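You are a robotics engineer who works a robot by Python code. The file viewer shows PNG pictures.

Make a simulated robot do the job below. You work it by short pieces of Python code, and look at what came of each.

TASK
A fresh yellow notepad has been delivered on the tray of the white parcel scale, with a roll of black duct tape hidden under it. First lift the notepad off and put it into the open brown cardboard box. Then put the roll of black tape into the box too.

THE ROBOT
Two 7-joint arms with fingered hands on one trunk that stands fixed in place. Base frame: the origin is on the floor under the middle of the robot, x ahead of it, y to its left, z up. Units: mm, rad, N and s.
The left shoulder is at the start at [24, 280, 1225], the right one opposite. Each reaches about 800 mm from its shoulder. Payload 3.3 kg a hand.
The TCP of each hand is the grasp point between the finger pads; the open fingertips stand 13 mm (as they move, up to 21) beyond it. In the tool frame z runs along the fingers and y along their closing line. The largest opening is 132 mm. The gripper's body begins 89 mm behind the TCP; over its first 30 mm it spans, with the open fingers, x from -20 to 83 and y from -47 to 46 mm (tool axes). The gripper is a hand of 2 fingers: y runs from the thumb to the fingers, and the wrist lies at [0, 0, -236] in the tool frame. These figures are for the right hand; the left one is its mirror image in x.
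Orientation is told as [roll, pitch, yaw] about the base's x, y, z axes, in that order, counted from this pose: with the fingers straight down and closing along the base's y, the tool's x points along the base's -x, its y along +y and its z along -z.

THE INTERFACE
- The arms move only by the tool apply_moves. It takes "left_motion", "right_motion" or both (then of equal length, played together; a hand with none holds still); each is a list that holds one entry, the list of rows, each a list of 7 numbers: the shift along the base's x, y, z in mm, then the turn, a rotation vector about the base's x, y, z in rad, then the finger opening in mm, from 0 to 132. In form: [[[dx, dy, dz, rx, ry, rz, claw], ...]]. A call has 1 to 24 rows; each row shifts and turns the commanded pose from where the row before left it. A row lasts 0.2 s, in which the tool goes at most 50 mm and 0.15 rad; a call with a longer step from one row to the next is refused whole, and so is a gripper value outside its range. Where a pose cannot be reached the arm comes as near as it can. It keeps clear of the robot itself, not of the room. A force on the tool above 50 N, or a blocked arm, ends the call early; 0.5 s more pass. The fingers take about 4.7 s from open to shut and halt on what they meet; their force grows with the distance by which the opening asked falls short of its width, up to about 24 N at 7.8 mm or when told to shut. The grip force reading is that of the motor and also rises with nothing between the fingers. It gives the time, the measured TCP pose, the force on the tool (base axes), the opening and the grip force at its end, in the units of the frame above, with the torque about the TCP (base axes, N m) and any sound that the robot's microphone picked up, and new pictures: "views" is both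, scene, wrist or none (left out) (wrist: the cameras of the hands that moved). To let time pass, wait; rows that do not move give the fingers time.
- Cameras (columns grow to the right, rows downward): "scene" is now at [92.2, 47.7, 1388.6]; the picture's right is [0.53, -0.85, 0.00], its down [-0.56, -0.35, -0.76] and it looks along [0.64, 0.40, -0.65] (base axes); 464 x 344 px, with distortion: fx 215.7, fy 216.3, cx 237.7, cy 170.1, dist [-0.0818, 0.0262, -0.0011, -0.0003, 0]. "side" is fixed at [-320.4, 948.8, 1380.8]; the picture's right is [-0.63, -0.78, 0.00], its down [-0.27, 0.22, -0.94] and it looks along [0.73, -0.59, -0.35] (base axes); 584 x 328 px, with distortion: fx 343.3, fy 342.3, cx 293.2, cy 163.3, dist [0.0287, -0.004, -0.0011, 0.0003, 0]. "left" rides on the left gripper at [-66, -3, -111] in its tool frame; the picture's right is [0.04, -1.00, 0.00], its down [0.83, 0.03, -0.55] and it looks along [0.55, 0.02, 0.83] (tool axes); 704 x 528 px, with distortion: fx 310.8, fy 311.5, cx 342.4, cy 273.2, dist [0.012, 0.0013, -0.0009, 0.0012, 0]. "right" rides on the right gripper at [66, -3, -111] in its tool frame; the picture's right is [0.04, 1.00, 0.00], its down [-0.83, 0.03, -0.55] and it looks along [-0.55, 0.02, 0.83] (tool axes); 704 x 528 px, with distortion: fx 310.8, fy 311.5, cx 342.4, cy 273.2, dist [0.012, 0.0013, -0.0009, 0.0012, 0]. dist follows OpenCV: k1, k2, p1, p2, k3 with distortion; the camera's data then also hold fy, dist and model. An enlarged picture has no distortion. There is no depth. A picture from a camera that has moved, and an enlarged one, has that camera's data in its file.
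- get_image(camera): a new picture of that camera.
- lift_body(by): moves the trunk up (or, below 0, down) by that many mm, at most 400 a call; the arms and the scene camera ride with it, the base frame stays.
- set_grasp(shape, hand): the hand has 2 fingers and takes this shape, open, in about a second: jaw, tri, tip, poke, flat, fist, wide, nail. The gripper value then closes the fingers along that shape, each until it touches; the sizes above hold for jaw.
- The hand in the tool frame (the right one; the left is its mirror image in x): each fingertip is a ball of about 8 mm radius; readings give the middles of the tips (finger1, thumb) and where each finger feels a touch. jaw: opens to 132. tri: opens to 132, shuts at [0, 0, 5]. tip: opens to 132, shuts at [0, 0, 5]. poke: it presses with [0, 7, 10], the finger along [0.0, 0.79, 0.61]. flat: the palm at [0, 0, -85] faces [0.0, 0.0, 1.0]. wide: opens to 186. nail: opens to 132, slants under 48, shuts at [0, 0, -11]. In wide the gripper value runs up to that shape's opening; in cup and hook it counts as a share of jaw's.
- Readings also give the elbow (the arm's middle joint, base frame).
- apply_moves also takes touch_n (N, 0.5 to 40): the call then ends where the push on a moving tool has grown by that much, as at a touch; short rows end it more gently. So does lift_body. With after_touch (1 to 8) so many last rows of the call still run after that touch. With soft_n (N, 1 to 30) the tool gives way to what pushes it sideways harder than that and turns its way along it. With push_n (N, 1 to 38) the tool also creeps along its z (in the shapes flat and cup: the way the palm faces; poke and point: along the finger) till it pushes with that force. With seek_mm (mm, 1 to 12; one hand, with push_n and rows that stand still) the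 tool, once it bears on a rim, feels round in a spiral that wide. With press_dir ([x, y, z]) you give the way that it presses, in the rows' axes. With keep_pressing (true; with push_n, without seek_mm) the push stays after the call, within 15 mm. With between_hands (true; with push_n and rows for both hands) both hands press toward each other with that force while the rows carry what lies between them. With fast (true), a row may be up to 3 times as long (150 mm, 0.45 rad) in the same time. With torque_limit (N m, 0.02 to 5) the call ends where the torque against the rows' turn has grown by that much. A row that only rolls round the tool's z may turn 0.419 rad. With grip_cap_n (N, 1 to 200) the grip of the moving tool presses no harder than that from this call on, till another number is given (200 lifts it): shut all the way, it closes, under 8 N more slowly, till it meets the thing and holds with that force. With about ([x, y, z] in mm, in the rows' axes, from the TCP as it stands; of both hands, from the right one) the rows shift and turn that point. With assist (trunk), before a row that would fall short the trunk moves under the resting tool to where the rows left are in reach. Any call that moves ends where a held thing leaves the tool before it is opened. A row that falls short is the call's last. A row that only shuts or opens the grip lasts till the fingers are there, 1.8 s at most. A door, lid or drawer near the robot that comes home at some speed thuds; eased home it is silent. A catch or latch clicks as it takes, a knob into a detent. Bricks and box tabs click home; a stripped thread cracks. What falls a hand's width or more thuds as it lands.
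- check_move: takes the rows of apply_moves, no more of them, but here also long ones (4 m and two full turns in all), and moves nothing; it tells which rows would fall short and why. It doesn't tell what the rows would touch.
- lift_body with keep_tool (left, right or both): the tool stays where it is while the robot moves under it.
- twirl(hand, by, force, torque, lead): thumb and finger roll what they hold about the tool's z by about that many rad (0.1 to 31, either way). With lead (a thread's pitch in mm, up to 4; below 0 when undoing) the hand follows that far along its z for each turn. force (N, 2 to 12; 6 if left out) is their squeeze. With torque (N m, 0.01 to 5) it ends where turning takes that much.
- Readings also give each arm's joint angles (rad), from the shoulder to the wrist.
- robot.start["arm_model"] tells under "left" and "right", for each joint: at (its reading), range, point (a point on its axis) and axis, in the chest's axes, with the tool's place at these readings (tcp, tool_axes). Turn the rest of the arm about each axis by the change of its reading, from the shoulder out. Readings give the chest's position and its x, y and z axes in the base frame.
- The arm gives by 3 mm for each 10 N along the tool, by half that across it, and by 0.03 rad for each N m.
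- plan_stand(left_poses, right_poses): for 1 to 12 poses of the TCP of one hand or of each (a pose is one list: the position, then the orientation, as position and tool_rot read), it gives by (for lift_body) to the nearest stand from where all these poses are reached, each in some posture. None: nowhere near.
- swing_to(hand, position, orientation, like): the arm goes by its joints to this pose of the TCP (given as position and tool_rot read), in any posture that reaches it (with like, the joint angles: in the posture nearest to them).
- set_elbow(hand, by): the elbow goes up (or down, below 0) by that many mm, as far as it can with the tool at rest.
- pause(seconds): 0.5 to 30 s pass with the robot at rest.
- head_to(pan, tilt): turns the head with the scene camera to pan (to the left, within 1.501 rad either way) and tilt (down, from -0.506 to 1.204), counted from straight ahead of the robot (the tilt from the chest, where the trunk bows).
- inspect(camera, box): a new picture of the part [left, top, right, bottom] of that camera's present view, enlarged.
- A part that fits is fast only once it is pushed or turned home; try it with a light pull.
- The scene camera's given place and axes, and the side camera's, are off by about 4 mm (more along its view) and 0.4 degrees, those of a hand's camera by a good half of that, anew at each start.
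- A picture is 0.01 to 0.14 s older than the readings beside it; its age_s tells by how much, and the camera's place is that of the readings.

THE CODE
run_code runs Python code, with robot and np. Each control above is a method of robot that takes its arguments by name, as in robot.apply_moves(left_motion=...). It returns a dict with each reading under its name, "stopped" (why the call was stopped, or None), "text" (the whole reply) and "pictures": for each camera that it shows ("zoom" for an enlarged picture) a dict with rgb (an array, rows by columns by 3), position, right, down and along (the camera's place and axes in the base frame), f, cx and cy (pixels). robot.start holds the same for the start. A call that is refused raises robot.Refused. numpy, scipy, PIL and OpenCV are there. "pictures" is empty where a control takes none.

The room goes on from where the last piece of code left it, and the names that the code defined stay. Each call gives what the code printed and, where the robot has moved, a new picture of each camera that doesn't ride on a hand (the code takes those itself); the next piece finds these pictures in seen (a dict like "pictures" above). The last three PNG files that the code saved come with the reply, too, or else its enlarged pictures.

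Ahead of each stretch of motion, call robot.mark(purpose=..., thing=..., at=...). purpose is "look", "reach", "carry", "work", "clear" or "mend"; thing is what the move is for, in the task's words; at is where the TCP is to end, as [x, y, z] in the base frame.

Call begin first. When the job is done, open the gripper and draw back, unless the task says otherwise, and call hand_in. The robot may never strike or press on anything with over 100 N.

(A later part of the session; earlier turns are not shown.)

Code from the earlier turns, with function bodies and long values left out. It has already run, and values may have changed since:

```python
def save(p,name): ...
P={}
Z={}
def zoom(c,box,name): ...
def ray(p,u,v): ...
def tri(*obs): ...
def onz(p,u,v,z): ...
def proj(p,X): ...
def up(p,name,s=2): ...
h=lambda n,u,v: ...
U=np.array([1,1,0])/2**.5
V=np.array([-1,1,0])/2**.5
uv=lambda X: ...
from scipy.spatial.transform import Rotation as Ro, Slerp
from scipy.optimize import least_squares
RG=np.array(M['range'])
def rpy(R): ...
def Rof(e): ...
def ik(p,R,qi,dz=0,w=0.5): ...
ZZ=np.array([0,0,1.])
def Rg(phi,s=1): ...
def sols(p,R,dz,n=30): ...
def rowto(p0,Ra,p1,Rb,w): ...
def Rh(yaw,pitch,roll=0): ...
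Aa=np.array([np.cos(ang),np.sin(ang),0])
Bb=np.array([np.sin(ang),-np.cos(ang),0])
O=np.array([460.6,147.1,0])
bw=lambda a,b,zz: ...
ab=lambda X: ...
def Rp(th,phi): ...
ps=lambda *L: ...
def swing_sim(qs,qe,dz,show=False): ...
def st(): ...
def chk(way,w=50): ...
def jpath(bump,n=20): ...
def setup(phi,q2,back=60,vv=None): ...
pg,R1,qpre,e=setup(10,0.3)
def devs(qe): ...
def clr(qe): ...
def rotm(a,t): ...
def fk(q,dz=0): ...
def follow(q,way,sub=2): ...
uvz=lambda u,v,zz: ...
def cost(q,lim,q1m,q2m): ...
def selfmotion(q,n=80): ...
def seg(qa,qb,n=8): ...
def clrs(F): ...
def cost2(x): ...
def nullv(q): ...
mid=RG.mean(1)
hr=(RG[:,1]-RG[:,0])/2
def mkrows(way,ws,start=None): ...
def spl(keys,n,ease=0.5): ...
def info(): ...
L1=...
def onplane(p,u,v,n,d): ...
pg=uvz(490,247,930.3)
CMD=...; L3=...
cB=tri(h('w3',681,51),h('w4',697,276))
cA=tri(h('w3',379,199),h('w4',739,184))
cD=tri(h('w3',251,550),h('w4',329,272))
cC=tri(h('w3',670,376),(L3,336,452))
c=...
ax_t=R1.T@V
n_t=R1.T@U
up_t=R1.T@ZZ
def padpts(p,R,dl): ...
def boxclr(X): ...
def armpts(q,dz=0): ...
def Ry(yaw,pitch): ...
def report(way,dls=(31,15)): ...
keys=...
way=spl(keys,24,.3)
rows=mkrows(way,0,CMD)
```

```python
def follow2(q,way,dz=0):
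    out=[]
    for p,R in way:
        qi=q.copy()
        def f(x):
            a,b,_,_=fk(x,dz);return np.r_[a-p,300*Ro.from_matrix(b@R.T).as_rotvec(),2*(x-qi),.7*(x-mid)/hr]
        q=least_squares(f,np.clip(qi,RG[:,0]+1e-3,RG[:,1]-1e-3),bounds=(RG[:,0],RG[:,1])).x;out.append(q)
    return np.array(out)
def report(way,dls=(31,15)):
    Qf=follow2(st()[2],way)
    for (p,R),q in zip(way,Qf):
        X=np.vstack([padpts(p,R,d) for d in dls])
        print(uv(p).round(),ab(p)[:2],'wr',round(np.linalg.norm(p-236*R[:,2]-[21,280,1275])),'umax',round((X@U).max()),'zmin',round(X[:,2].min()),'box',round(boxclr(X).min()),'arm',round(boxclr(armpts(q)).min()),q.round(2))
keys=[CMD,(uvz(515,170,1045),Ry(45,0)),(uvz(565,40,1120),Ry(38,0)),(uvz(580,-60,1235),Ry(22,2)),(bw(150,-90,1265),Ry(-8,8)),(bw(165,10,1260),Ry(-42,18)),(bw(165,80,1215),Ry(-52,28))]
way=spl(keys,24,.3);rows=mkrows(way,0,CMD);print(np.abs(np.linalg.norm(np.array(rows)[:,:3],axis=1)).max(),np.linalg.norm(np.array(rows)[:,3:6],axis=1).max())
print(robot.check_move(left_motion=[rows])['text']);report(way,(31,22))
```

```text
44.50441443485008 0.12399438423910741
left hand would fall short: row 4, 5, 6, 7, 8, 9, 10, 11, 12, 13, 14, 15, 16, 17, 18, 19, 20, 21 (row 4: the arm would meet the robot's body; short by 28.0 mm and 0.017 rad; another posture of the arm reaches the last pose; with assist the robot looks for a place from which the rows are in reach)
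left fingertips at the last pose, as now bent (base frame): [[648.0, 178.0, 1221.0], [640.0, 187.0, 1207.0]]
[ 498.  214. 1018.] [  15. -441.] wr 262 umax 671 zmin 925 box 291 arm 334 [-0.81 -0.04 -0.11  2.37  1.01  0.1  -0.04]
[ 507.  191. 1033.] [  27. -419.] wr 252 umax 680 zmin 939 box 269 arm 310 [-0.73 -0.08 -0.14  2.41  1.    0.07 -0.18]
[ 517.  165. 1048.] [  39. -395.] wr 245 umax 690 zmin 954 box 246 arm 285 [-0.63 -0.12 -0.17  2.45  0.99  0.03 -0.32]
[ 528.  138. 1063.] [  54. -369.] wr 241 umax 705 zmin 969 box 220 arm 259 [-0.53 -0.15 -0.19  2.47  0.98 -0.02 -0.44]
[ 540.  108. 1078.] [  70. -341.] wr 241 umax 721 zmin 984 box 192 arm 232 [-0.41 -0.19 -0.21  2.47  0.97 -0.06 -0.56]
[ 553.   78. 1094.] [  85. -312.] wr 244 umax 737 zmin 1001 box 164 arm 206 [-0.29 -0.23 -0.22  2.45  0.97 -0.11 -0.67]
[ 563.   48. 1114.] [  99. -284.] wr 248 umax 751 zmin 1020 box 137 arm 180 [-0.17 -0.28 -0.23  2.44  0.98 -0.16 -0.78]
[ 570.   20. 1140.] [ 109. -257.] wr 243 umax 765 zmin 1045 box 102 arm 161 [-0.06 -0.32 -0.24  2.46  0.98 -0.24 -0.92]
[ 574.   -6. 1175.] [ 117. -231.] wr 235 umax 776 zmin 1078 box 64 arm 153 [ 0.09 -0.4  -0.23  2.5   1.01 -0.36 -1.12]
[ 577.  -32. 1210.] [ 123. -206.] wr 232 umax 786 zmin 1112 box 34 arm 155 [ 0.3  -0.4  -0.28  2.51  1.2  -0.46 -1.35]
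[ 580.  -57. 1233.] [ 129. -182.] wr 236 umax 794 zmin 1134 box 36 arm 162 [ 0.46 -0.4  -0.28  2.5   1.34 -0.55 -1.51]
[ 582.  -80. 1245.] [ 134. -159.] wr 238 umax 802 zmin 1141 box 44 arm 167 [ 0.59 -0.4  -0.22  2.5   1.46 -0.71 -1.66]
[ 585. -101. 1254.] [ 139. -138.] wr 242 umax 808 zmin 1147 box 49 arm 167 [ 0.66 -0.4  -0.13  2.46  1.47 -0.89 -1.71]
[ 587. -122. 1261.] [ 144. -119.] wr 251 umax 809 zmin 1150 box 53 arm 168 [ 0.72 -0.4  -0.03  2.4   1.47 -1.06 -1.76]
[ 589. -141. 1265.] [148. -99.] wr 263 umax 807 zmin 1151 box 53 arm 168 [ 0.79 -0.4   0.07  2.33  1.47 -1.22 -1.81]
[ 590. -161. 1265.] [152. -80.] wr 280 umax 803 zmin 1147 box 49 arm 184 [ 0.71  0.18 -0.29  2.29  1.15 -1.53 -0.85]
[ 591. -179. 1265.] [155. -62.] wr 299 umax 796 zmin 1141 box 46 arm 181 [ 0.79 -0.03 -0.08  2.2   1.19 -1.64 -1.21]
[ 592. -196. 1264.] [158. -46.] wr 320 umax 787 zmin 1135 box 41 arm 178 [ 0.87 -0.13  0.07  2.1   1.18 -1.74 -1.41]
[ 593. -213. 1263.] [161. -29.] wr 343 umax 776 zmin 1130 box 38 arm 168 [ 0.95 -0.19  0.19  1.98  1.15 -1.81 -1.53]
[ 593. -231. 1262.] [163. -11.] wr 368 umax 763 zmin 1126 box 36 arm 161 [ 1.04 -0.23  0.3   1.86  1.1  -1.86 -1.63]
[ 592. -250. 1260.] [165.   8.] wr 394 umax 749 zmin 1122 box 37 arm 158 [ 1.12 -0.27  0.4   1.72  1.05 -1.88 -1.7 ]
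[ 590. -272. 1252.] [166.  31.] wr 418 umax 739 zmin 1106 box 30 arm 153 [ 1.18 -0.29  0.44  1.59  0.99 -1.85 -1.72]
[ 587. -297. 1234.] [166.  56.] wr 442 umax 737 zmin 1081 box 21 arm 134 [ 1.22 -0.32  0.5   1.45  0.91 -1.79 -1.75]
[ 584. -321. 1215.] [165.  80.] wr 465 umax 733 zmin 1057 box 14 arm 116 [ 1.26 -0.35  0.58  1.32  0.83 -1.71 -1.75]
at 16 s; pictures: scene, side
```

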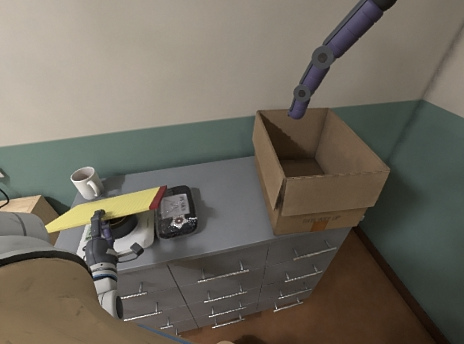

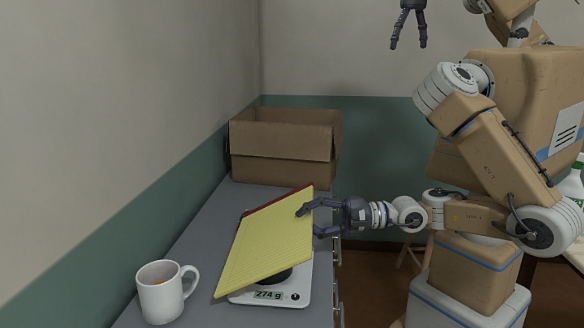

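```python
opts=[[CMD,(uvz(545,175,1040),Ry(47,0)),(uvz(610,45,1115),Ry(46,0)),(uvz(618,-60,1232),Ry(35,0)),(uvz(605,-160,1258),Ry(3,5)),(bw(172,0,1260),Ry(-35,15)),(bw(176,70,1232),Ry(-52,27))],
[CMD,(uvz(560,185,1045),Ry(47,0)),(uvz(625,60,1110),Ry(45,0)),(uvz(630,-60,1232),Ry(38,0)),(uvz(608,-180,1258),Ry(5,5)),(bw(172,20,1260),Ry(-35,15)),(bw(176,70,1232),Ry(-52,27))]]
for keys in opts:
    way=spl(keys,24,.3);rows=mkrows(way,0,CMD);print(np.abs(np.linalg.norm(np.array(rows)[:,:3],axis=1)).max(),np.linalg.norm(np.array(rows)[:,3:6],axis=1).max())
    print(robot.check_move(left_motion=[rows])['text']);report(way,(31,24))
```

```text
49.89793902461667 0.13660986641288547
left hand would fall short: row 10, 11, 18, 19, 20, 21, 22, 23, 24 (row 10: the arm would meet the robot's body; short by 34.0 mm and 0.035 rad; another posture of the arm reaches the last pose; with assist the robot looks for a place from which the rows are in reach)
left fingertips at the last pose, as now bent (base frame): [[650.0, 192.0, 1239.0], [643.0, 201.0, 1225.0]]
[ 509.  216. 1016.] [  25. -444.] wr 267 umax 681 zmin 922 box 294 arm 333 [-0.77 -0.03 -0.09  2.35  1.01  0.07 -0.04]
[ 528.  194. 1028.] [  47. -425.] wr 263 umax 702 zmin 935 box 275 arm 310 [-0.65 -0.05 -0.09  2.37  1.01  0.01 -0.17]
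[ 548.  171. 1042.] [  70. -404.] wr 262 umax 724 zmin 949 box 255 arm 287 [-0.51 -0.08 -0.09  2.37  1.02 -0.05 -0.3 ]
[ 568.  143. 1058.] [  92. -379.] wr 265 umax 742 zmin 964 box 230 arm 262 [-0.37 -0.11 -0.09  2.36  1.03 -0.1  -0.43]
[ 585.  112. 1074.] [ 113. -350.] wr 273 umax 759 zmin 980 box 200 arm 232 [-0.22 -0.15 -0.1   2.32  1.04 -0.13 -0.55]
[ 599.   78. 1092.] [ 131. -318.] wr 283 umax 772 zmin 999 box 169 arm 201 [-0.07 -0.21 -0.12  2.28  1.06 -0.13 -0.66]
[ 610.   46. 1114.] [ 146. -288.] wr 294 umax 782 zmin 1020 box 141 arm 172 [ 0.06 -0.26 -0.13  2.23  1.08 -0.13 -0.77]
[ 616.   17. 1146.] [ 156. -259.] wr 292 umax 791 zmin 1052 box 119 arm 151 [ 0.18 -0.29 -0.15  2.23  1.09 -0.18 -0.89]
[ 619.  -13. 1185.] [ 162. -230.] wr 291 umax 801 zmin 1092 box 88 arm 141 [ 0.32 -0.35 -0.16  2.24  1.12 -0.24 -1.05]
[ 619.  -42. 1220.] [ 166. -201.] wr 294 umax 808 zmin 1126 box 58 arm 144 [ 0.45 -0.4  -0.17  2.22  1.16 -0.28 -1.17]
[ 618.  -70. 1236.] [ 168. -174.] wr 297 umax 816 zmin 1141 box 44 arm 145 [ 0.52 -0.4  -0.2   2.21  1.2  -0.35 -1.22]
[ 615.  -96. 1245.] [ 168. -148.] wr 292 umax 824 zmin 1146 box 48 arm 149 [ 0.56 -0.4  -0.19  2.23  1.21 -0.51 -1.29]
[ 611. -121. 1252.] [ 167. -122.] wr 289 umax 828 zmin 1150 box 52 arm 153 [ 0.61 -0.4  -0.16  2.25  1.23 -0.68 -1.36]
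[ 607. -144. 1256.] [166. -99.] wr 289 umax 828 zmin 1151 box 54 arm 157 [ 0.67 -0.4  -0.12  2.25  1.24 -0.85 -1.41]
[ 605. -164. 1258.] [167. -79.] wr 293 umax 825 zmin 1149 box 52 arm 159 [ 0.71 -0.37 -0.07  2.23  1.25 -1.04 -1.44]
[ 603. -181. 1259.] [167. -62.] wr 300 umax 820 zmin 1144 box 49 arm 159 [ 0.77 -0.3  -0.03  2.19  1.3  -1.23 -1.48]
[ 603. -195. 1259.] [168. -48.] wr 311 umax 813 zmin 1139 box 45 arm 160 [ 0.82 -0.29  0.05  2.14  1.21 -1.4  -1.47]
[ 602. -208. 1260.] [169. -34.] wr 327 umax 803 zmin 1135 box 41 arm 161 [ 0.89 -0.32  0.18  2.06  1.15 -1.54 -1.54]
[ 602. -222. 1260.] [171. -20.] wr 346 umax 791 zmin 1131 box 36 arm 161 [ 0.97 -0.33  0.29  1.97  1.09 -1.66 -1.6 ]
[ 601. -238. 1260.] [172.  -5.] wr 369 umax 777 zmin 1129 box 32 arm 158 [ 1.05 -0.34  0.4   1.86  1.04 -1.74 -1.65]
[ 600. -255. 1258.] [173.  12.] wr 394 umax 764 zmin 1120 box 28 arm 157 [ 1.12 -0.33  0.45  1.73  0.97 -1.78 -1.67]
[ 598. -274. 1251.] [174.  32.] wr 420 umax 752 zmin 1105 box 25 arm 150 [ 1.18 -0.33  0.5   1.59  0.91 -1.79 -1.69]
[ 597. -294. 1241.] [175.  51.] wr 445 umax 746 zmin 1090 box 30 arm 141 [ 1.24 -0.33  0.56  1.45  0.83 -1.77 -1.7 ]
[ 596. -313. 1232.] [176.  70.] wr 469 umax 745 zmin 1076 box 25 arm 133 [ 1.3  -0.32  0.62  1.3   0.75 -1.73 -1.7 ]
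50.90309049683228 0.14074274488966448
left hand would fall short: row 11, 12, 13, 14, 15, 16, 17 (row 11: the arm would meet the robot's body; short by 32.0 mm and 0.07 rad; another posture of the arm reaches the last pose; with assist the robot looks for a place from which the rows are in reach)
left fingertips at the last pose, as now bent (base frame): [[650.0, 193.0, 1239.0], [643.0, 201.0, 1225.0]]
[ 514.  221. 1018.] [  30. -450.] wr 267 umax 686 zmin 924 box 301 arm 339 [-0.78 -0.01 -0.06  2.35  1.01  0.05 -0.02]
[ 538.  204. 1031.] [  56. -436.] wr 262 umax 712 zmin 938 box 287 arm 321 [-0.65 -0.01 -0.05  2.37  1.01 -0.04 -0.14]
[ 562.  183. 1046.] [  82. -418.] wr 262 umax 737 zmin 952 box 269 arm 301 [-0.5  -0.03 -0.04  2.37  1.02 -0.12 -0.27]
[ 583.  156. 1061.] [ 106. -394.] wr 266 umax 757 zmin 967 box 244 arm 276 [-0.36 -0.05 -0.04  2.36  1.02 -0.17 -0.39]
[ 601.  122. 1076.] [ 128. -362.] wr 274 umax 774 zmin 982 box 213 arm 246 [-0.2  -0.09 -0.05  2.32  1.03 -0.2  -0.51]
[ 616.   87. 1093.] [ 147. -329.] wr 286 umax 787 zmin 1000 box 180 arm 212 [-0.05 -0.14 -0.07  2.26  1.05 -0.21 -0.62]
[ 627.   54. 1114.] [ 162. -298.] wr 295 umax 798 zmin 1021 box 152 arm 179 [ 0.08 -0.19 -0.09  2.22  1.07 -0.22 -0.73]
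[ 632.   23. 1148.] [ 171. -268.] wr 296 umax 808 zmin 1054 box 127 arm 158 [ 0.21 -0.24 -0.11  2.22  1.1  -0.24 -0.87]
[ 633.   -9. 1187.] [ 176. -236.] wr 299 umax 813 zmin 1093 box 97 arm 146 [ 0.36 -0.31 -0.13  2.2   1.14 -0.26 -1.03]
[ 632.  -41. 1220.] [ 178. -204.] wr 308 umax 816 zmin 1127 box 67 arm 144 [ 0.49 -0.38 -0.15  2.16  1.17 -0.26 -1.14]
[ 629.  -72. 1236.] [ 179. -173.] wr 314 umax 822 zmin 1141 box 46 arm 142 [ 0.55 -0.4  -0.17  2.12  1.19 -0.3  -1.18]
[ 624. -103. 1245.] [ 178. -141.] wr 310 umax 830 zmin 1146 box 48 arm 144 [ 0.59 -0.4  -0.18  2.14  1.2  -0.45 -1.23]
[ 617. -134. 1252.] [ 176. -110.] wr 309 umax 832 zmin 1149 box 52 arm 147 [ 0.63 -0.4  -0.18  2.15  1.21 -0.6  -1.27]
[ 611. -162. 1256.] [173. -81.] wr 310 umax 831 zmin 1151 box 55 arm 148 [ 0.67 -0.4  -0.16  2.15  1.2  -0.76 -1.29]
[ 607. -184. 1258.] [172. -59.] wr 312 umax 828 zmin 1149 box 52 arm 145 [ 0.7  -0.37 -0.12  2.14  1.17 -0.94 -1.29]
[ 605. -202. 1259.] [171. -41.] wr 317 umax 822 zmin 1144 box 48 arm 145 [ 0.74 -0.32 -0.08  2.11  1.12 -1.13 -1.26]
[ 603. -217. 1259.] [171. -26.] wr 326 umax 814 zmin 1139 box 45 arm 147 [ 0.78 -0.38  0.08  2.09  0.9  -1.29 -1.22]
[ 601. -230. 1260.] [171. -12.] wr 339 umax 803 zmin 1135 box 42 arm 152 [ 0.91 -0.4   0.2   2.01  1.1  -1.44 -1.53]
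[ 600. -243. 1260.] [171.   1.] wr 356 umax 790 zmin 1132 box 37 arm 150 [ 1.03 -0.4   0.32  1.9   1.25 -1.55 -1.79]
[ 598. -257. 1260.] [172.  14.] wr 377 umax 776 zmin 1129 box 32 arm 151 [ 1.09 -0.38  0.4   1.79  1.17 -1.66 -1.79]
[ 597. -271. 1258.] [172.  29.] wr 400 umax 762 zmin 1121 box 28 arm 151 [ 1.15 -0.35  0.44  1.67  1.1  -1.72 -1.78]
[ 597. -286. 1251.] [173.  43.] wr 424 umax 751 zmin 1106 box 25 arm 146 [ 1.21 -0.34  0.48  1.55  1.02 -1.75 -1.78]
[ 596. -300. 1242.] [175.  57.] wr 447 umax 745 zmin 1090 box 30 arm 140 [ 1.26 -0.33  0.54  1.41  0.93 -1.75 -1.78]
[ 596. -313. 1232.] [176.  70.] wr 469 umax 745 zmin 1076 box 25 arm 133 [ 1.31 -0.31  0.6   1.28  0.84 -1.73 -1.77]
at 16 s; pictures: scene, side
```

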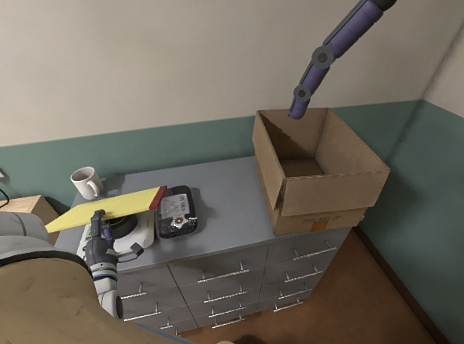

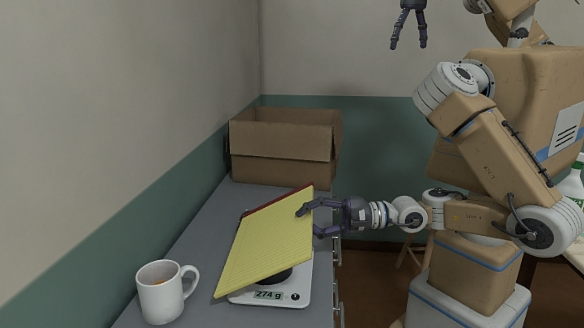

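```python
def wk(w,yaw,pitch):
    R=Ry(yaw,pitch);return (np.array(w,float)+236*R[:,2],R)
endk=(bw(176,70,1232),Ry(-52,27));print(endk[0]-236*endk[1][:,2])
opts=[[CMD,wk((140,310,1042),47,0),wk((250,262,1138),41,0),wk((295,252,1232),20,0),wk((345,285,1280),-12,5),wk((420,320,1315),-38,14),endk],
[CMD,wk((140,310,1042),47,0),wk((245,270,1138),40,0),wk((285,272,1232),17,0),wk((335,310,1280),-16,5),wk((410,345,1315),-42,14),endk]]
for keys in opts:
    way=spl(keys,24,.3);rows=mkrows(way,0,CMD);print(np.abs(np.linalg.norm(np.array(rows)[:,:3],axis=1)).max(),np.linalg.norm(np.array(rows)[:,3:6],axis=1).max())
    print(robot.check_move(left_motion=[rows])['text']);report(way,(31,26))
```

```text
[ 482.59975554  338.24885508 1337.51403389]
45.12134844142354 0.1277776151648039
left hand would fall short: row 16 (row 16: the arm would meet the robot's body; short by 5.0 mm and 0.017 rad; another posture of the arm reaches the last pose; with assist the robot looks for a place from which the rows are in reach)
left fingertips at the last pose, as now bent (base frame): [[650.0, 192.0, 1239.0], [643.0, 201.0, 1225.0]]
[ 508.  216. 1014.] [  25. -444.] wr 268 umax 677 zmin 921 box 295 arm 334 [-0.78 -0.03 -0.09  2.34  1.01  0.08 -0.03]
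[ 527.  196. 1026.] [  46. -426.] wr 265 umax 697 zmin 932 box 277 arm 312 [-0.66 -0.05 -0.09  2.36  1.01  0.02 -0.15]
[ 545.  174. 1039.] [  66. -407.] wr 263 umax 717 zmin 945 box 258 arm 291 [-0.53 -0.08 -0.09  2.36  1.02 -0.04 -0.28]
[ 562.  151. 1055.] [  85. -386.] wr 261 umax 732 zmin 961 box 237 arm 270 [-0.42 -0.09 -0.09  2.37  1.02 -0.1  -0.39]
[ 574.  124. 1074.] [ 101. -360.] wr 259 umax 742 zmin 980 box 211 arm 246 [-0.31 -0.13 -0.11  2.39  1.02 -0.14 -0.51]
[ 583.   93. 1095.] [ 114. -331.] wr 258 umax 754 zmin 1001 box 183 arm 219 [-0.18 -0.18 -0.13  2.39  1.02 -0.18 -0.65]
[ 590.   61. 1118.] [ 125. -300.] wr 261 umax 765 zmin 1024 box 155 arm 191 [-0.06 -0.24 -0.16  2.38  1.04 -0.2  -0.79]
[ 598.   29. 1141.] [ 136. -269.] wr 267 umax 777 zmin 1047 box 125 arm 165 [ 0.07 -0.29 -0.17  2.35  1.05 -0.22 -0.9 ]
[ 605.   -4. 1168.] [ 147. -238.] wr 265 umax 796 zmin 1075 box 81 arm 149 [ 0.17 -0.31 -0.18  2.36  1.05 -0.33 -1.  ]
[ 610.  -38. 1198.] [ 157. -205.] wr 267 umax 812 zmin 1104 box 35 arm 143 [ 0.3  -0.34 -0.17  2.35  1.06 -0.45 -1.1 ]
[ 614.  -71. 1222.] [ 164. -172.] wr 273 umax 824 zmin 1128 box 31 arm 143 [ 0.41 -0.36 -0.16  2.33  1.07 -0.56 -1.17]
[ 615. -102. 1235.] [ 169. -142.] wr 280 umax 832 zmin 1140 box 44 arm 143 [ 0.48 -0.35 -0.14  2.29  1.06 -0.68 -1.18]
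[ 614. -132. 1245.] [ 172. -112.] wr 287 umax 835 zmin 1146 box 49 arm 146 [ 0.54 -0.33 -0.12  2.26  1.05 -0.84 -1.17]
[ 612. -160. 1252.] [174. -83.] wr 296 umax 834 zmin 1150 box 53 arm 150 [ 0.59 -0.29 -0.1   2.22  0.99 -0.99 -1.1 ]
[ 610. -187. 1258.] [174. -56.] wr 308 umax 828 zmin 1153 box 57 arm 148 [ 0.61 -0.27 -0.02  2.18  0.73 -1.13 -0.9 ]
[ 606. -211. 1260.] [174. -32.] wr 322 umax 819 zmin 1153 box 55 arm 143 [ 0.65 -0.4   0.25  2.13  0.15 -1.22 -0.62]
[ 602. -233. 1260.] [173. -10.] wr 338 umax 807 zmin 1146 box 52 arm 140 [ 0.76 -0.4   0.51  2.05 -0.6  -1.29 -0.1 ]
[ 598. -254. 1260.] [170.  12.] wr 356 umax 792 zmin 1140 box 45 arm 138 [ 0.93 -0.4   0.74  1.91 -1.16 -1.33  0.23]
[ 593. -272. 1259.] [168.  30.] wr 375 umax 776 zmin 1135 box 39 arm 137 [ 1.1  -0.4   0.93  1.75 -1.47 -1.39  0.34]
[ 591. -286. 1259.] [168.  44.] wr 395 umax 761 zmin 1131 box 36 arm 137 [ 1.21 -0.4   1.05  1.59 -1.47 -1.46  0.22]
[ 592. -295. 1257.] [170.  53.] wr 416 umax 751 zmin 1121 box 32 arm 141 [ 1.35 -0.4   1.24  1.45 -1.47 -1.62  0.06]
[ 593. -303. 1250.] [172.  61.] wr 435 umax 743 zmin 1106 box 29 arm 140 [ 1.4  -0.38  1.28  1.35 -1.43 -1.71 -0.03]
[ 594. -309. 1241.] [174.  67.] wr 453 umax 743 zmin 1090 box 30 arm 137 [ 1.4  -0.32  1.23  1.24 -1.36 -1.72 -0.08]
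[ 596. -313. 1232.] [176.  70.] wr 469 umax 745 zmin 1076 box 25 arm 133 [ 1.39 -0.26  1.17  1.12 -1.28 -1.72 -0.13]
44.77922564845565 0.1254104331322294
left hand would fall short: row 16 (row 16: the arm would meet the robot's body; short by 21.0 mm and 0.105 rad; another posture of the arm reaches the last pose; with assist the robot looks for a place from which the rows are in reach)
left fingertips at the last pose, as now bent (base frame): [[650.0, 193.0, 1239.0], [643.0, 201.0, 1225.0]]
[ 508.  216. 1014.] [  24. -444.] wr 268 umax 677 zmin 920 box 295 arm 335 [-0.78 -0.03 -0.09  2.34  1.01  0.08 -0.03]
[ 526.  196. 1025.] [  45. -427.] wr 265 umax 697 zmin 931 box 277 arm 313 [-0.67 -0.05 -0.09  2.36  1.01  0.02 -0.15]
[ 544.  175. 1038.] [  65. -408.] wr 263 umax 716 zmin 944 box 259 arm 292 [-0.54 -0.08 -0.09  2.36  1.02 -0.04 -0.27]
[ 561.  153. 1054.] [  84. -387.] wr 261 umax 731 zmin 960 box 238 arm 272 [-0.43 -0.09 -0.09  2.38  1.02 -0.1  -0.38]
[ 574.  126. 1072.] [ 101. -363.] wr 258 umax 742 zmin 979 box 214 arm 249 [-0.32 -0.12 -0.1   2.39  1.01 -0.15 -0.5 ]
[ 584.   97. 1094.] [ 114. -335.] wr 257 umax 756 zmin 1000 box 187 arm 224 [-0.2  -0.16 -0.12  2.4   1.02 -0.19 -0.63]
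[ 592.   66. 1116.] [ 126. -306.] wr 258 umax 768 zmin 1023 box 160 arm 197 [-0.08 -0.21 -0.14  2.39  1.03 -0.23 -0.76]
[ 600.   36. 1140.] [ 138. -276.] wr 262 umax 781 zmin 1046 box 131 arm 172 [ 0.05 -0.26 -0.16  2.37  1.04 -0.26 -0.88]
[ 608.    4. 1167.] [ 149. -246.] wr 259 umax 801 zmin 1073 box 86 arm 159 [ 0.15 -0.27 -0.16  2.39  1.03 -0.39 -0.98]
[ 614.  -29. 1197.] [ 159. -213.] wr 259 umax 818 zmin 1103 box 40 arm 152 [ 0.28 -0.3  -0.14  2.39  1.04 -0.53 -1.08]
[ 617.  -62. 1221.] [ 167. -182.] wr 263 umax 831 zmin 1128 box 30 arm 153 [ 0.4  -0.31 -0.12  2.37  1.05 -0.66 -1.15]
[ 618.  -91. 1235.] [ 171. -153.] wr 269 umax 838 zmin 1140 box 43 arm 153 [ 0.46 -0.29 -0.11  2.35  1.04 -0.8  -1.15]
[ 617. -118. 1244.] [ 173. -125.] wr 275 umax 839 zmin 1146 box 50 arm 155 [ 0.52 -0.26 -0.09  2.32  1.02 -0.96 -1.12]
[ 614. -145. 1252.] [173. -99.] wr 284 umax 835 zmin 1150 box 53 arm 158 [ 0.55 -0.2  -0.07  2.28  0.89 -1.11 -0.97]
[ 610. -170. 1257.] [173. -74.] wr 296 umax 828 zmin 1153 box 56 arm 160 [ 0.59 -0.39  0.23  2.24  0.29 -1.22 -0.73]
[ 606. -192. 1260.] [171. -51.] wr 309 umax 817 zmin 1153 box 56 arm 155 [ 0.74 -0.4   0.63  2.17 -0.86 -1.28  0.1 ]
[ 602. -211. 1260.] [169. -31.] wr 325 umax 804 zmin 1148 box 52 arm 152 [ 0.83 -0.14  0.59  2.05 -1.47 -1.19  0.83]
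[ 596. -228. 1260.] [166. -14.] wr 341 umax 788 zmin 1142 box 47 arm 150 [ 0.84  0.11  0.37  1.96 -1.47 -1.02  1.08]
[ 591. -244. 1259.] [163.   2.] wr 358 umax 771 zmin 1137 box 43 arm 149 [ 0.89  0.21  0.28  1.85 -1.47 -0.89  1.13]
[ 588. -258. 1259.] [161.  17.] wr 379 umax 754 zmin 1132 box 42 arm 148 [ 0.95  0.26  0.22  1.73 -1.47 -0.78  1.11]
[ 587. -272. 1258.] [162.  31.] wr 401 umax 741 zmin 1126 box 43 arm 148 [ 1.03  0.31  0.16  1.58 -1.46 -0.69  1.07]
[ 588. -286. 1252.] [165.  45.] wr 424 umax 737 zmin 1110 box 30 arm 145 [ 1.12  0.33  0.07  1.43 -1.46 -0.65  1.02]
[ 592. -300. 1242.] [170.  58.] wr 447 umax 741 zmin 1092 box 25 arm 139 [ 1.21  0.35 -0.02  1.25 -1.44 -0.6   0.94]
[ 596. -313. 1232.] [176.  70.] wr 469 umax 745 zmin 1076 box 25 arm 133 [ 1.3   0.35 -0.11  1.05 -1.41 -0.56  0.84]
at 16 s; pictures: scene, side
```

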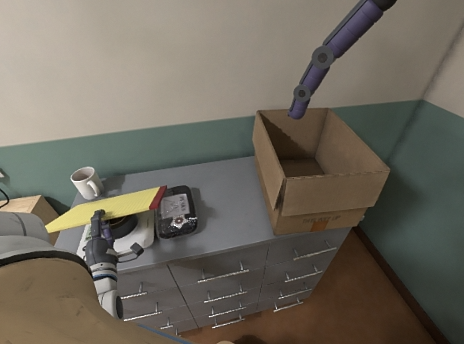

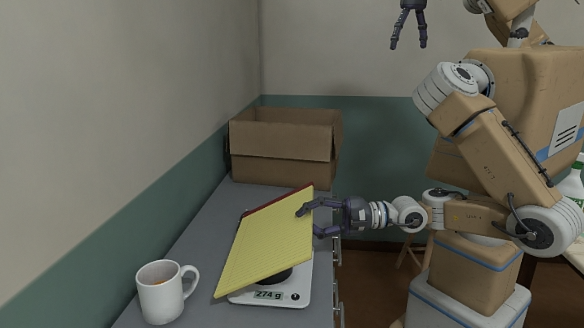

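```python
def report(way,dls=(31,15),dz=0,q=None,step=1):
    Qf=follow2(st()[2] if q is None else q,way,dz)
    for (p,R),q in list(zip(way,Qf))[::-step][::-1]:
        X=np.vstack([padpts(p,R,d) for d in dls])
        print(uv(p).round(),ab(p)[:2],'wr',round(np.linalg.norm(p-236*R[:,2]-fk(q,dz)[2][1])),'umax',round((X@U).max()),'zmin',round(X[:,2].min()),'box',round(boxclr(X).min()),'arm',round(boxclr(armpts(q,dz)).min()),q.round(2))
    return Qf
DZ=140;C2=(CMD[0]+ZZ*DZ,CMD[1])
opts=[[C2,(uvz(530,100,1200),Ry(40,0)),(uvz(560,-40,1245),Ry(22,2)),(uvz(580,-180,1265),Ry(-12,8)),(bw(170,20,1260),Ry(-40,17)),endk]]
for keys in opts:
    way=spl(keys,24,.5);rows=mkrows(way,0,C2);print(np.abs(np.linalg.norm(np.array(rows)[:,:3],axis=1)).max(),np.linalg.norm(np.array(rows)[:,3:6],axis=1).max())
    print(robot.check_move(left_motion=[rows])['text']);Qf=report(way,(31,26),DZ)
```

```text
38.175177745293496 0.11963091424544538
left hand would fall short: row 5, 6, 7, 8, 9, 10, 11, 12, 13, 14 (row 5: the arm would meet the robot's body; short by 6.0 mm and 0.0 rad; another posture of the arm reaches the last pose; with assist the robot looks for a place from which the rows are in reach)
left fingertips at the last pose, as now bent (base frame): [[650.0, 193.0, 1099.0], [643.0, 202.0, 1084.0]]
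[ 495.  220. 1152.] [  11. -446.] wr 269 umax 664 zmin 1058 box 304 arm 342 [-0.84 -0.03 -0.1   2.34  1.    0.12  0.01]
[ 501.  201. 1160.] [  20. -428.] wr 262 umax 672 zmin 1067 box 288 arm 326 [-0.79 -0.04 -0.13  2.37  0.99  0.1  -0.07]
[ 508.  179. 1170.] [  29. -407.] wr 257 umax 681 zmin 1076 box 268 arm 306 [-0.73 -0.07 -0.15  2.4   0.98  0.07 -0.17]
[ 515.  154. 1180.] [  39. -383.] wr 253 umax 690 zmin 1086 box 244 arm 285 [-0.65 -0.1  -0.18  2.42  0.97  0.04 -0.27]
[ 523.  127. 1190.] [  50. -357.] wr 251 umax 700 zmin 1096 box 217 arm 263 [-0.56 -0.14 -0.21  2.42  0.96  0.02 -0.38]
[ 531.   97. 1201.] [  61. -329.] wr 253 umax 711 zmin 1107 box 186 arm 241 [-0.47 -0.17 -0.24  2.42  0.95 -0.01 -0.48]
[ 539.   64. 1213.] [  73. -297.] wr 251 umax 728 zmin 1118 box 145 arm 223 [-0.4  -0.18 -0.26  2.42  0.93 -0.08 -0.55]
[ 546.   29. 1225.] [  85. -263.] wr 252 umax 743 zmin 1129 box 103 arm 206 [-0.31 -0.19 -0.28  2.42  0.91 -0.17 -0.63]
[ 554.   -6. 1237.] [  97. -229.] wr 256 umax 758 zmin 1139 box 67 arm 192 [-0.22 -0.2  -0.29  2.4   0.9  -0.26 -0.68]
[ 560.  -40. 1245.] [ 107. -196.] wr 263 umax 770 zmin 1146 box 49 arm 181 [-0.14 -0.2  -0.3   2.37  0.88 -0.35 -0.7 ]
[ 565.  -71. 1251.] [ 116. -166.] wr 265 umax 780 zmin 1148 box 50 arm 177 [-0.08 -0.15 -0.28  2.36  0.84 -0.49 -0.67]
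[ 569. -101. 1256.] [ 124. -137.] wr 271 umax 787 zmin 1150 box 52 arm 175 [-0.01 -0.08 -0.27  2.34  0.78 -0.63 -0.6 ]
[ 573. -129. 1261.] [ 131. -110.] wr 279 umax 791 zmin 1151 box 54 arm 174 [ 0.05  0.02 -0.26  2.31  0.67 -0.77 -0.44]
[ 576. -155. 1264.] [137. -84.] wr 290 umax 791 zmin 1151 box 55 arm 175 [ 0.1   0.17 -0.24  2.26  0.46 -0.87 -0.16]
[ 580. -178. 1265.] [144. -62.] wr 305 umax 789 zmin 1150 box 52 arm 170 [ 0.16  0.32 -0.19  2.2   0.12 -0.9   0.24]
[ 584. -198. 1265.] [150. -42.] wr 321 umax 786 zmin 1144 box 48 arm 166 [ 0.25  0.44 -0.16  2.13 -0.22 -0.86  0.58]
[ 588. -216. 1264.] [156. -25.] wr 340 umax 781 zmin 1138 box 44 arm 164 [ 0.35  0.52 -0.15  2.04 -0.46 -0.77  0.8 ]
[ 591. -232. 1263.] [161. -10.] wr 360 umax 774 zmin 1133 box 39 arm 161 [ 0.46  0.57 -0.17  1.94 -0.62 -0.66  0.91]
[ 594. -247. 1262.] [166.   5.] wr 381 umax 766 zmin 1128 box 35 arm 159 [ 0.56  0.6  -0.2   1.82 -0.73 -0.54  0.95]
[ 596. -262. 1260.] [170.  19.] wr 403 umax 757 zmin 1124 box 33 arm 156 [ 0.66  0.6  -0.25  1.7  -0.81 -0.43  0.94]
[ 597. -276. 1256.] [173.  34.] wr 422 umax 749 zmin 1113 box 29 arm 152 [ 0.76  0.6  -0.31  1.58 -0.88 -0.38  0.93]
[ 597. -290. 1248.] [174.  47.] wr 440 umax 746 zmin 1099 box 29 arm 146 [ 0.85  0.58 -0.37  1.45 -0.93 -0.33  0.89]
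[ 596. -302. 1239.] [175.  60.] wr 457 umax 746 zmin 1086 box 29 arm 139 [ 0.93  0.55 -0.44  1.33 -0.96 -0.28  0.85]
[ 596. -313. 1232.] [176.  70.] wr 471 umax 745 zmin 1076 box 25 arm 133 [ 1.    0.53 -0.49  1.22 -0.98 -0.24  0.8 ]
at 16 s; pictures: scene, side
```

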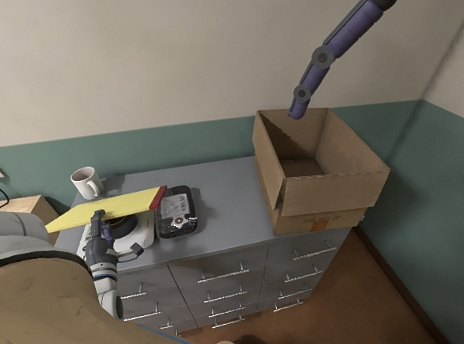

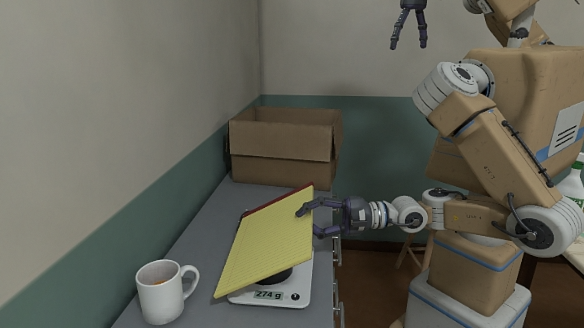

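```python
DZ=160;C2=(CMD[0]+ZZ*DZ,CMD[1])
opts=[[C2,(uvz(565,110,1205),Ry(40,0)),(uvz(588,-40,1245),Ry(22,2)),(uvz(590,-180,1265),Ry(-12,8)),(bw(172,20,1260),Ry(-40,17)),endk],
[C2,(uvz(580,120,1205),Ry(38,0)),(uvz(600,-40,1245),Ry(15,2)),(uvz(600,-180,1265),Ry(-20,8)),(bw(174,20,1260),Ry(-43,17)),endk]]
for keys in opts:
    way=spl(keys,24,.5);rows=mkrows(way,0,C2);print(np.abs(np.linalg.norm(np.array(rows)[:,:3],axis=1)).max(),np.linalg.norm(np.array(rows)[:,3:6],axis=1).max())
    c=robot.check_move(left_motion=[rows])['text'];print(c);Qf=report(way,(31,26),DZ,step=2)
    if c.startswith('every'):break
```

```text
39.528791417722985 0.12071570134826969
every row is in reach
left fingertips at the last pose, as now bent (base frame): [[651.0, 193.0, 1079.0], [643.0, 201.0, 1065.0]]
[ 514.  204. 1176.] [  32. -433.] wr 269 umax 685 zmin 1082 box 295 arm 330 [-0.76 -0.02 -0.09  2.34  0.99  0.06 -0.04]
[ 541.  160. 1190.] [  64. -392.] wr 269 umax 716 zmin 1096 box 254 arm 293 [-0.59 -0.04 -0.11  2.35  0.97 -0.03 -0.2 ]
[ 567.  106. 1206.] [  96. -342.] wr 275 umax 748 zmin 1112 box 200 arm 253 [-0.4  -0.08 -0.14  2.32  0.96 -0.1  -0.36]
[ 582.   37. 1226.] [ 120. -276.] wr 278 umax 779 zmin 1130 box 115 arm 216 [-0.25 -0.08 -0.18  2.31  0.91 -0.23 -0.46]
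[ 588.  -36. 1244.] [ 134. -203.] wr 288 umax 797 zmin 1145 box 51 arm 184 [-0.11 -0.09 -0.24  2.26  0.86 -0.36 -0.53]
[ 590.  -98. 1256.] [ 144. -142.] wr 293 umax 808 zmin 1149 box 52 arm 176 [-0.02  0.02 -0.25  2.24  0.72 -0.6  -0.42]
[ 589. -153. 1264.] [150. -88.] wr 307 umax 805 zmin 1151 box 54 arm 176 [ 0.08  0.22 -0.23  2.19  0.41 -0.79 -0.04]
[ 592. -197. 1265.] [158. -44.] wr 334 umax 794 zmin 1145 box 48 arm 167 [ 0.22  0.45 -0.18  2.08 -0.14 -0.78  0.52]
[ 596. -231. 1263.] [166. -11.] wr 369 umax 779 zmin 1133 box 38 arm 162 [ 0.41  0.57 -0.19  1.9  -0.53 -0.61  0.83]
[ 598. -261. 1260.] [172.  19.] wr 409 umax 759 zmin 1124 box 32 arm 156 [ 0.61  0.61 -0.27  1.67 -0.74 -0.4   0.89]
[ 598. -290. 1248.] [175.  47.] wr 445 umax 746 zmin 1099 box 28 arm 146 [ 0.82  0.58 -0.39  1.44 -0.87 -0.3   0.85]
[ 596. -313. 1232.] [176.  70.] wr 475 umax 745 zmin 1076 box 25 arm 133 [ 0.97  0.53 -0.51  1.2  -0.94 -0.21  0.76]
at 16 s; pictures: scene, side
```

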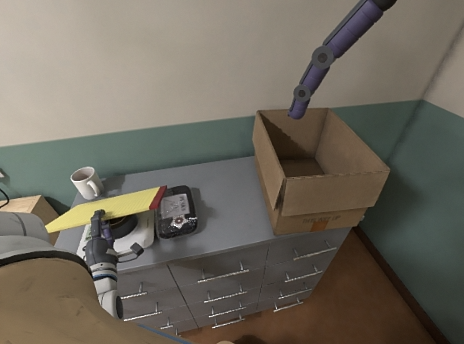

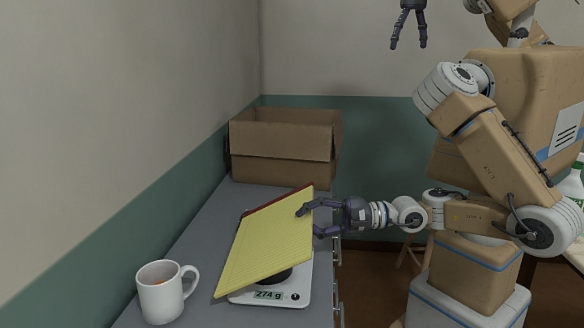

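```python
robot.mark(purpose='carry',thing='yellow notepad',at=bw(176,170,1025).tolist())
S=robot.lift_body(by=DZ);info()
CH=np.array(S['chest position']);CA=np.array(S['chest axes']).T
L4=robot.get_image(camera='left')['pictures']['left'];save(L4,'l2.png')
zoom('side',[170,100,410,320],'w3');up(Z['w3'],'w3.png')
zoom('scene',[10,150,210,300],'w4');up(Z['w4'],'w4.png')
```

```text
{'time_s': 18.5, 'stopped': None, 'left_position': [180.3, 512.5, 1164.7], 'left_tool_rot': [1.563, -0.002, -0.611], 'left_contact_force': [0.4, 0.0, -3.7], 'left_torque': [-0.17, 0.18, 0.02], 'left_width': 4.3, 'left_gripper_force': 23.6, 'left_fingertips': [[0.0, 11.0, 6.8], [-0.1, -7.2, 1.7]], 'left_joint angles': [-0.894, -0.173, 0.047, 2.332, 0.803, 0.143, 0.054], 'left_elbow': [-180.8, 229.7, 1235.4], 'chest position': [1.7, 1.6, 1434.6]}
{'left_touch': [[0.2, 7.3, 4.4], [0.0, -2.7, 5.4]]}
w3 (327, 584, 3) {'position': array([-320.4,  948.8, 1380.8]), 'right': array([-0.63  , -0.7766,  0.    ]), 'down': array([-0.2702,  0.2192, -0.9375]), 'along': array([ 0.7281, -0.5906, -0.3479]), 'f': 511.0, 'cx': 296.6, 'cy': 94.2, 'age_s': 0.101}
w4 (348, 464, 3) {'position': array([  84.9,   47.4, 1599.3]), 'right': array([ 5.272e-01, -8.497e-01,  6.000e-04]), 'down': array([-0.555 , -0.3448, -0.757 ]), 'along': array([ 0.6435,  0.3988, -0.6534]), 'f': 464.6, 'cx': 523.8, 'cy': 46.9, 'age_s': 0.042}
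at 18 s; pictures: scene, side, l2.png, w3.png, w4.png
```

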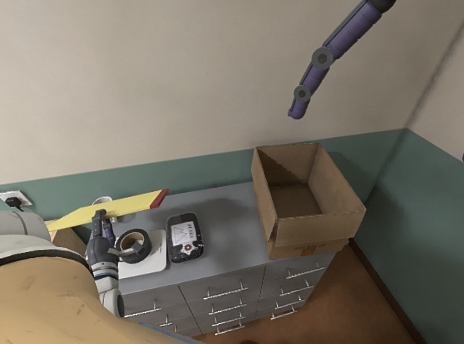

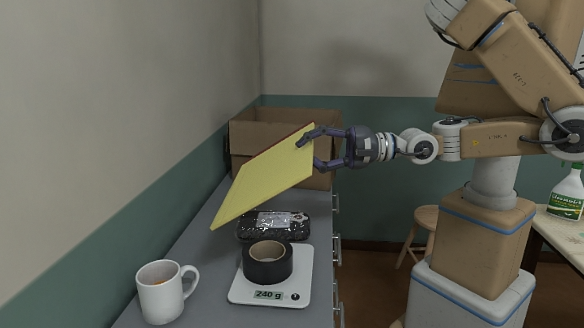

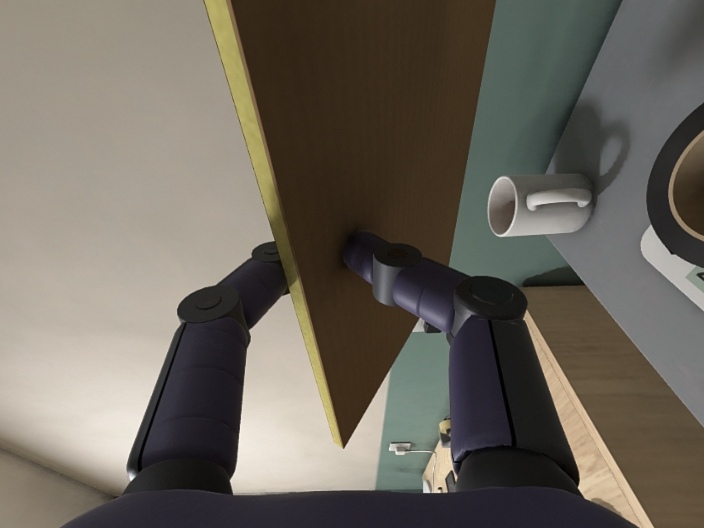

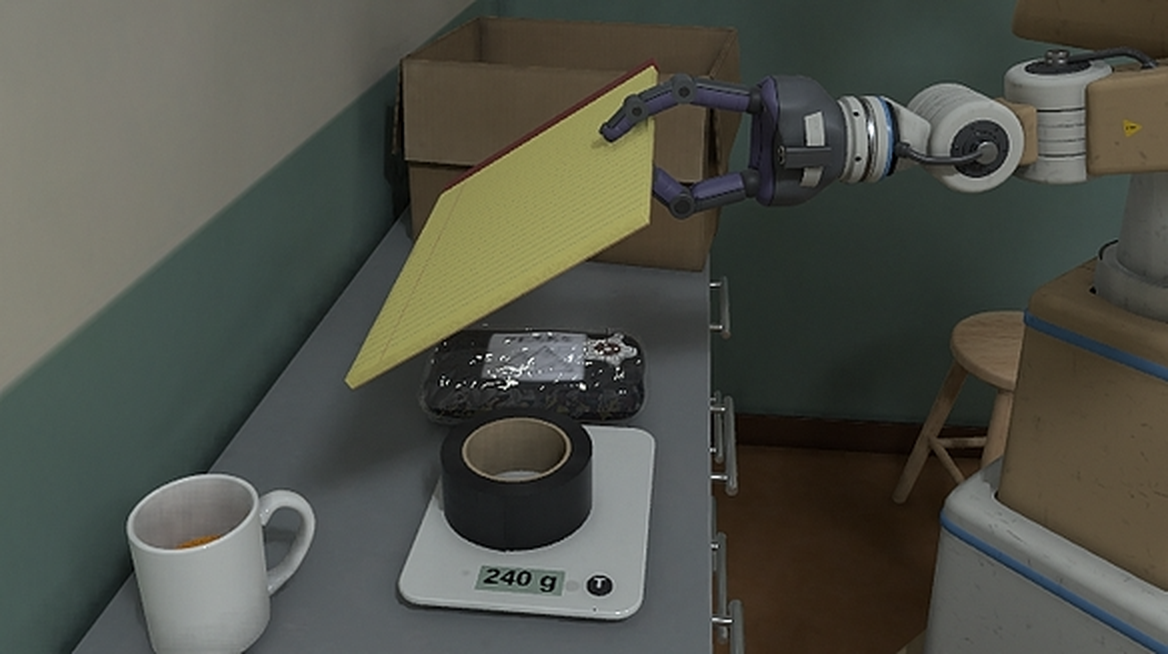

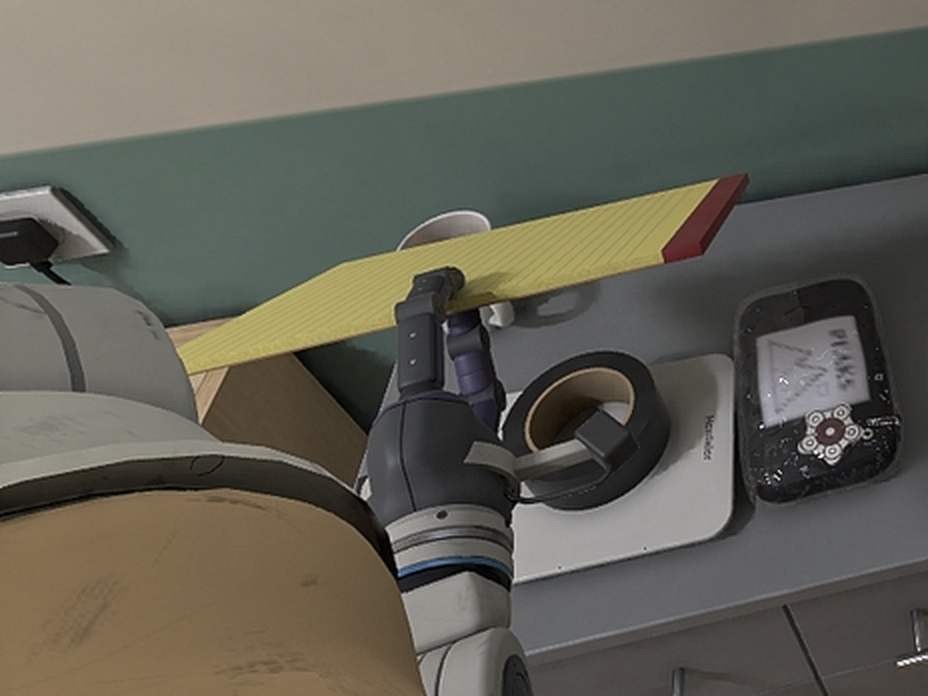

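```python
Zt1,Zt2=Z['w3'],Z['w4']
C2=(st()[0],CMD[1])
endk=(bw(178,135,1290),Ry(-52,40))
keys=[C2,(uvz(565,110,1208),Ry(40,0)),(uvz(588,-40,1252),Ry(22,2)),(uvz(590,-180,1280),Ry(-12,9)),(bw(172,35,1290),Ry(-40,21)),endk]
way=spl(keys,24,.5);rows=mkrows(way,0,C2);print(np.abs(np.linalg.norm(np.array(rows)[:,:3],axis=1)).max(),np.linalg.norm(np.array(rows)[:,3:6],axis=1).max())
c=robot.check_move(left_motion=[rows])['text'];print(c);Qf=report(way,(33,22),0,step=3)
if c.startswith('every'):
    S=robot.apply_moves(left_motion=[rows],views='wrist');info();CMD=way[-1]
    L5=S['pictures']['left'];save(L5,'l2.png')
    zoom('side',[190,30,390,200],'w3');up(Z['w3'],'w3.png')
    zoom('scene',[200,80,400,270],'w4');up(Z['w4'],'w4.png')
```

```text
41.23911677649349 0.1283417559475229
every row is in reach
left fingertips at the last pose, as now bent (base frame): [[693.0, 142.0, 1295.0], [683.0, 153.0, 1284.0]]
[ 529.  180. 1184.] [  50. -411.] wr 268 umax 708 zmin 1085 box 273 arm 310 [-0.67 -0.16  0.02  2.35  0.8   0.   -0.15]
[ 570.   98. 1212.] [ 100. -335.] wr 274 umax 758 zmin 1112 box 189 arm 250 [-0.38 -0.18 -0.04  2.32  0.81 -0.13 -0.39]
[ 586.  -15. 1246.] [ 130. -224.] wr 282 umax 797 zmin 1142 box 64 arm 196 [-0.15 -0.19 -0.14  2.29  0.77 -0.33 -0.56]
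[ 590. -113. 1268.] [ 146. -128.] wr 291 umax 813 zmin 1154 box 57 arm 185 [ 0.02 -0.03 -0.16  2.25  0.59 -0.71 -0.42]
[ 591. -194. 1282.] [156. -48.] wr 326 umax 798 zmin 1155 box 59 arm 183 [ 0.24  0.33 -0.07  2.11 -0.25 -0.89  0.47]
[ 596. -256. 1289.] [169.  13.] wr 388 umax 769 zmin 1144 box 51 arm 185 [ 0.63  0.49 -0.12  1.77 -0.91 -0.65  0.94]
[ 595. -321. 1290.] [176.  78.] wr 460 umax 744 zmin 1125 box 40 arm 193 [ 1.05  0.42 -0.35  1.26 -1.11 -0.53  0.88]
[ 590. -377. 1290.] [178. 135.] wr 524 umax 739 zmin 1113 box 31 arm 213 [ 1.45  0.19 -0.54  0.5  -1.09 -0.43  0.58]
{'time_s': 24.5, 'stopped': None, 'left_position': [685.6, 148.8, 1291.1], 'left_tool_rot': [0.877, 0.107, -2.347], 'left_contact_force': [-0.2, -0.3, -4.1], 'left_torque': [0.09, 0.08, 0.0], 'left_width': 3.6, 'left_gripper_force': 23.7, 'left_fingertips': [[0.3, 8.6, 4.7], [-0.4, -9.7, 3.6]], 'left_joint angles': [1.408, 0.192, -0.443, 0.597, -1.131, -0.532, 0.592], 'left_elbow': [308.5, 323.1, 1414.2], 'chest position': [7.1, 1.5, 1434.6]}
{'left_touch': [[0.0, 4.0, 3.6], [0.0, -4.3, 6.0]], "left joints allow a turn about the tool's z of": [5.061, -4.014]}
w3 (327, 584, 3) {'position': array([-320.4,  948.8, 1380.8]), 'right': array([-0.63  , -0.7766,  0.    ]), 'down': array([-0.2702,  0.2192, -0.9375]), 'along': array([ 0.7281, -0.5906, -0.3479]), 'f': 661.7, 'cx': 298.1, 'cy': 256.2, 'age_s': 0.086}
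w4 (348, 464, 3) {'position': array([  90. ,   47.2, 1599. ]), 'right': array([ 0.5272, -0.8498, -0.0012]), 'down': array([-0.5574, -0.3447, -0.7553]), 'along': array([ 0.6414,  0.3989, -0.6554]), 'f': 376.0, 'cx': 116.1, 'cy': 164.2, 'age_s': 0.027}
at 25 s; pictures: scene, side, l2.png, w3.png, w4.png
```

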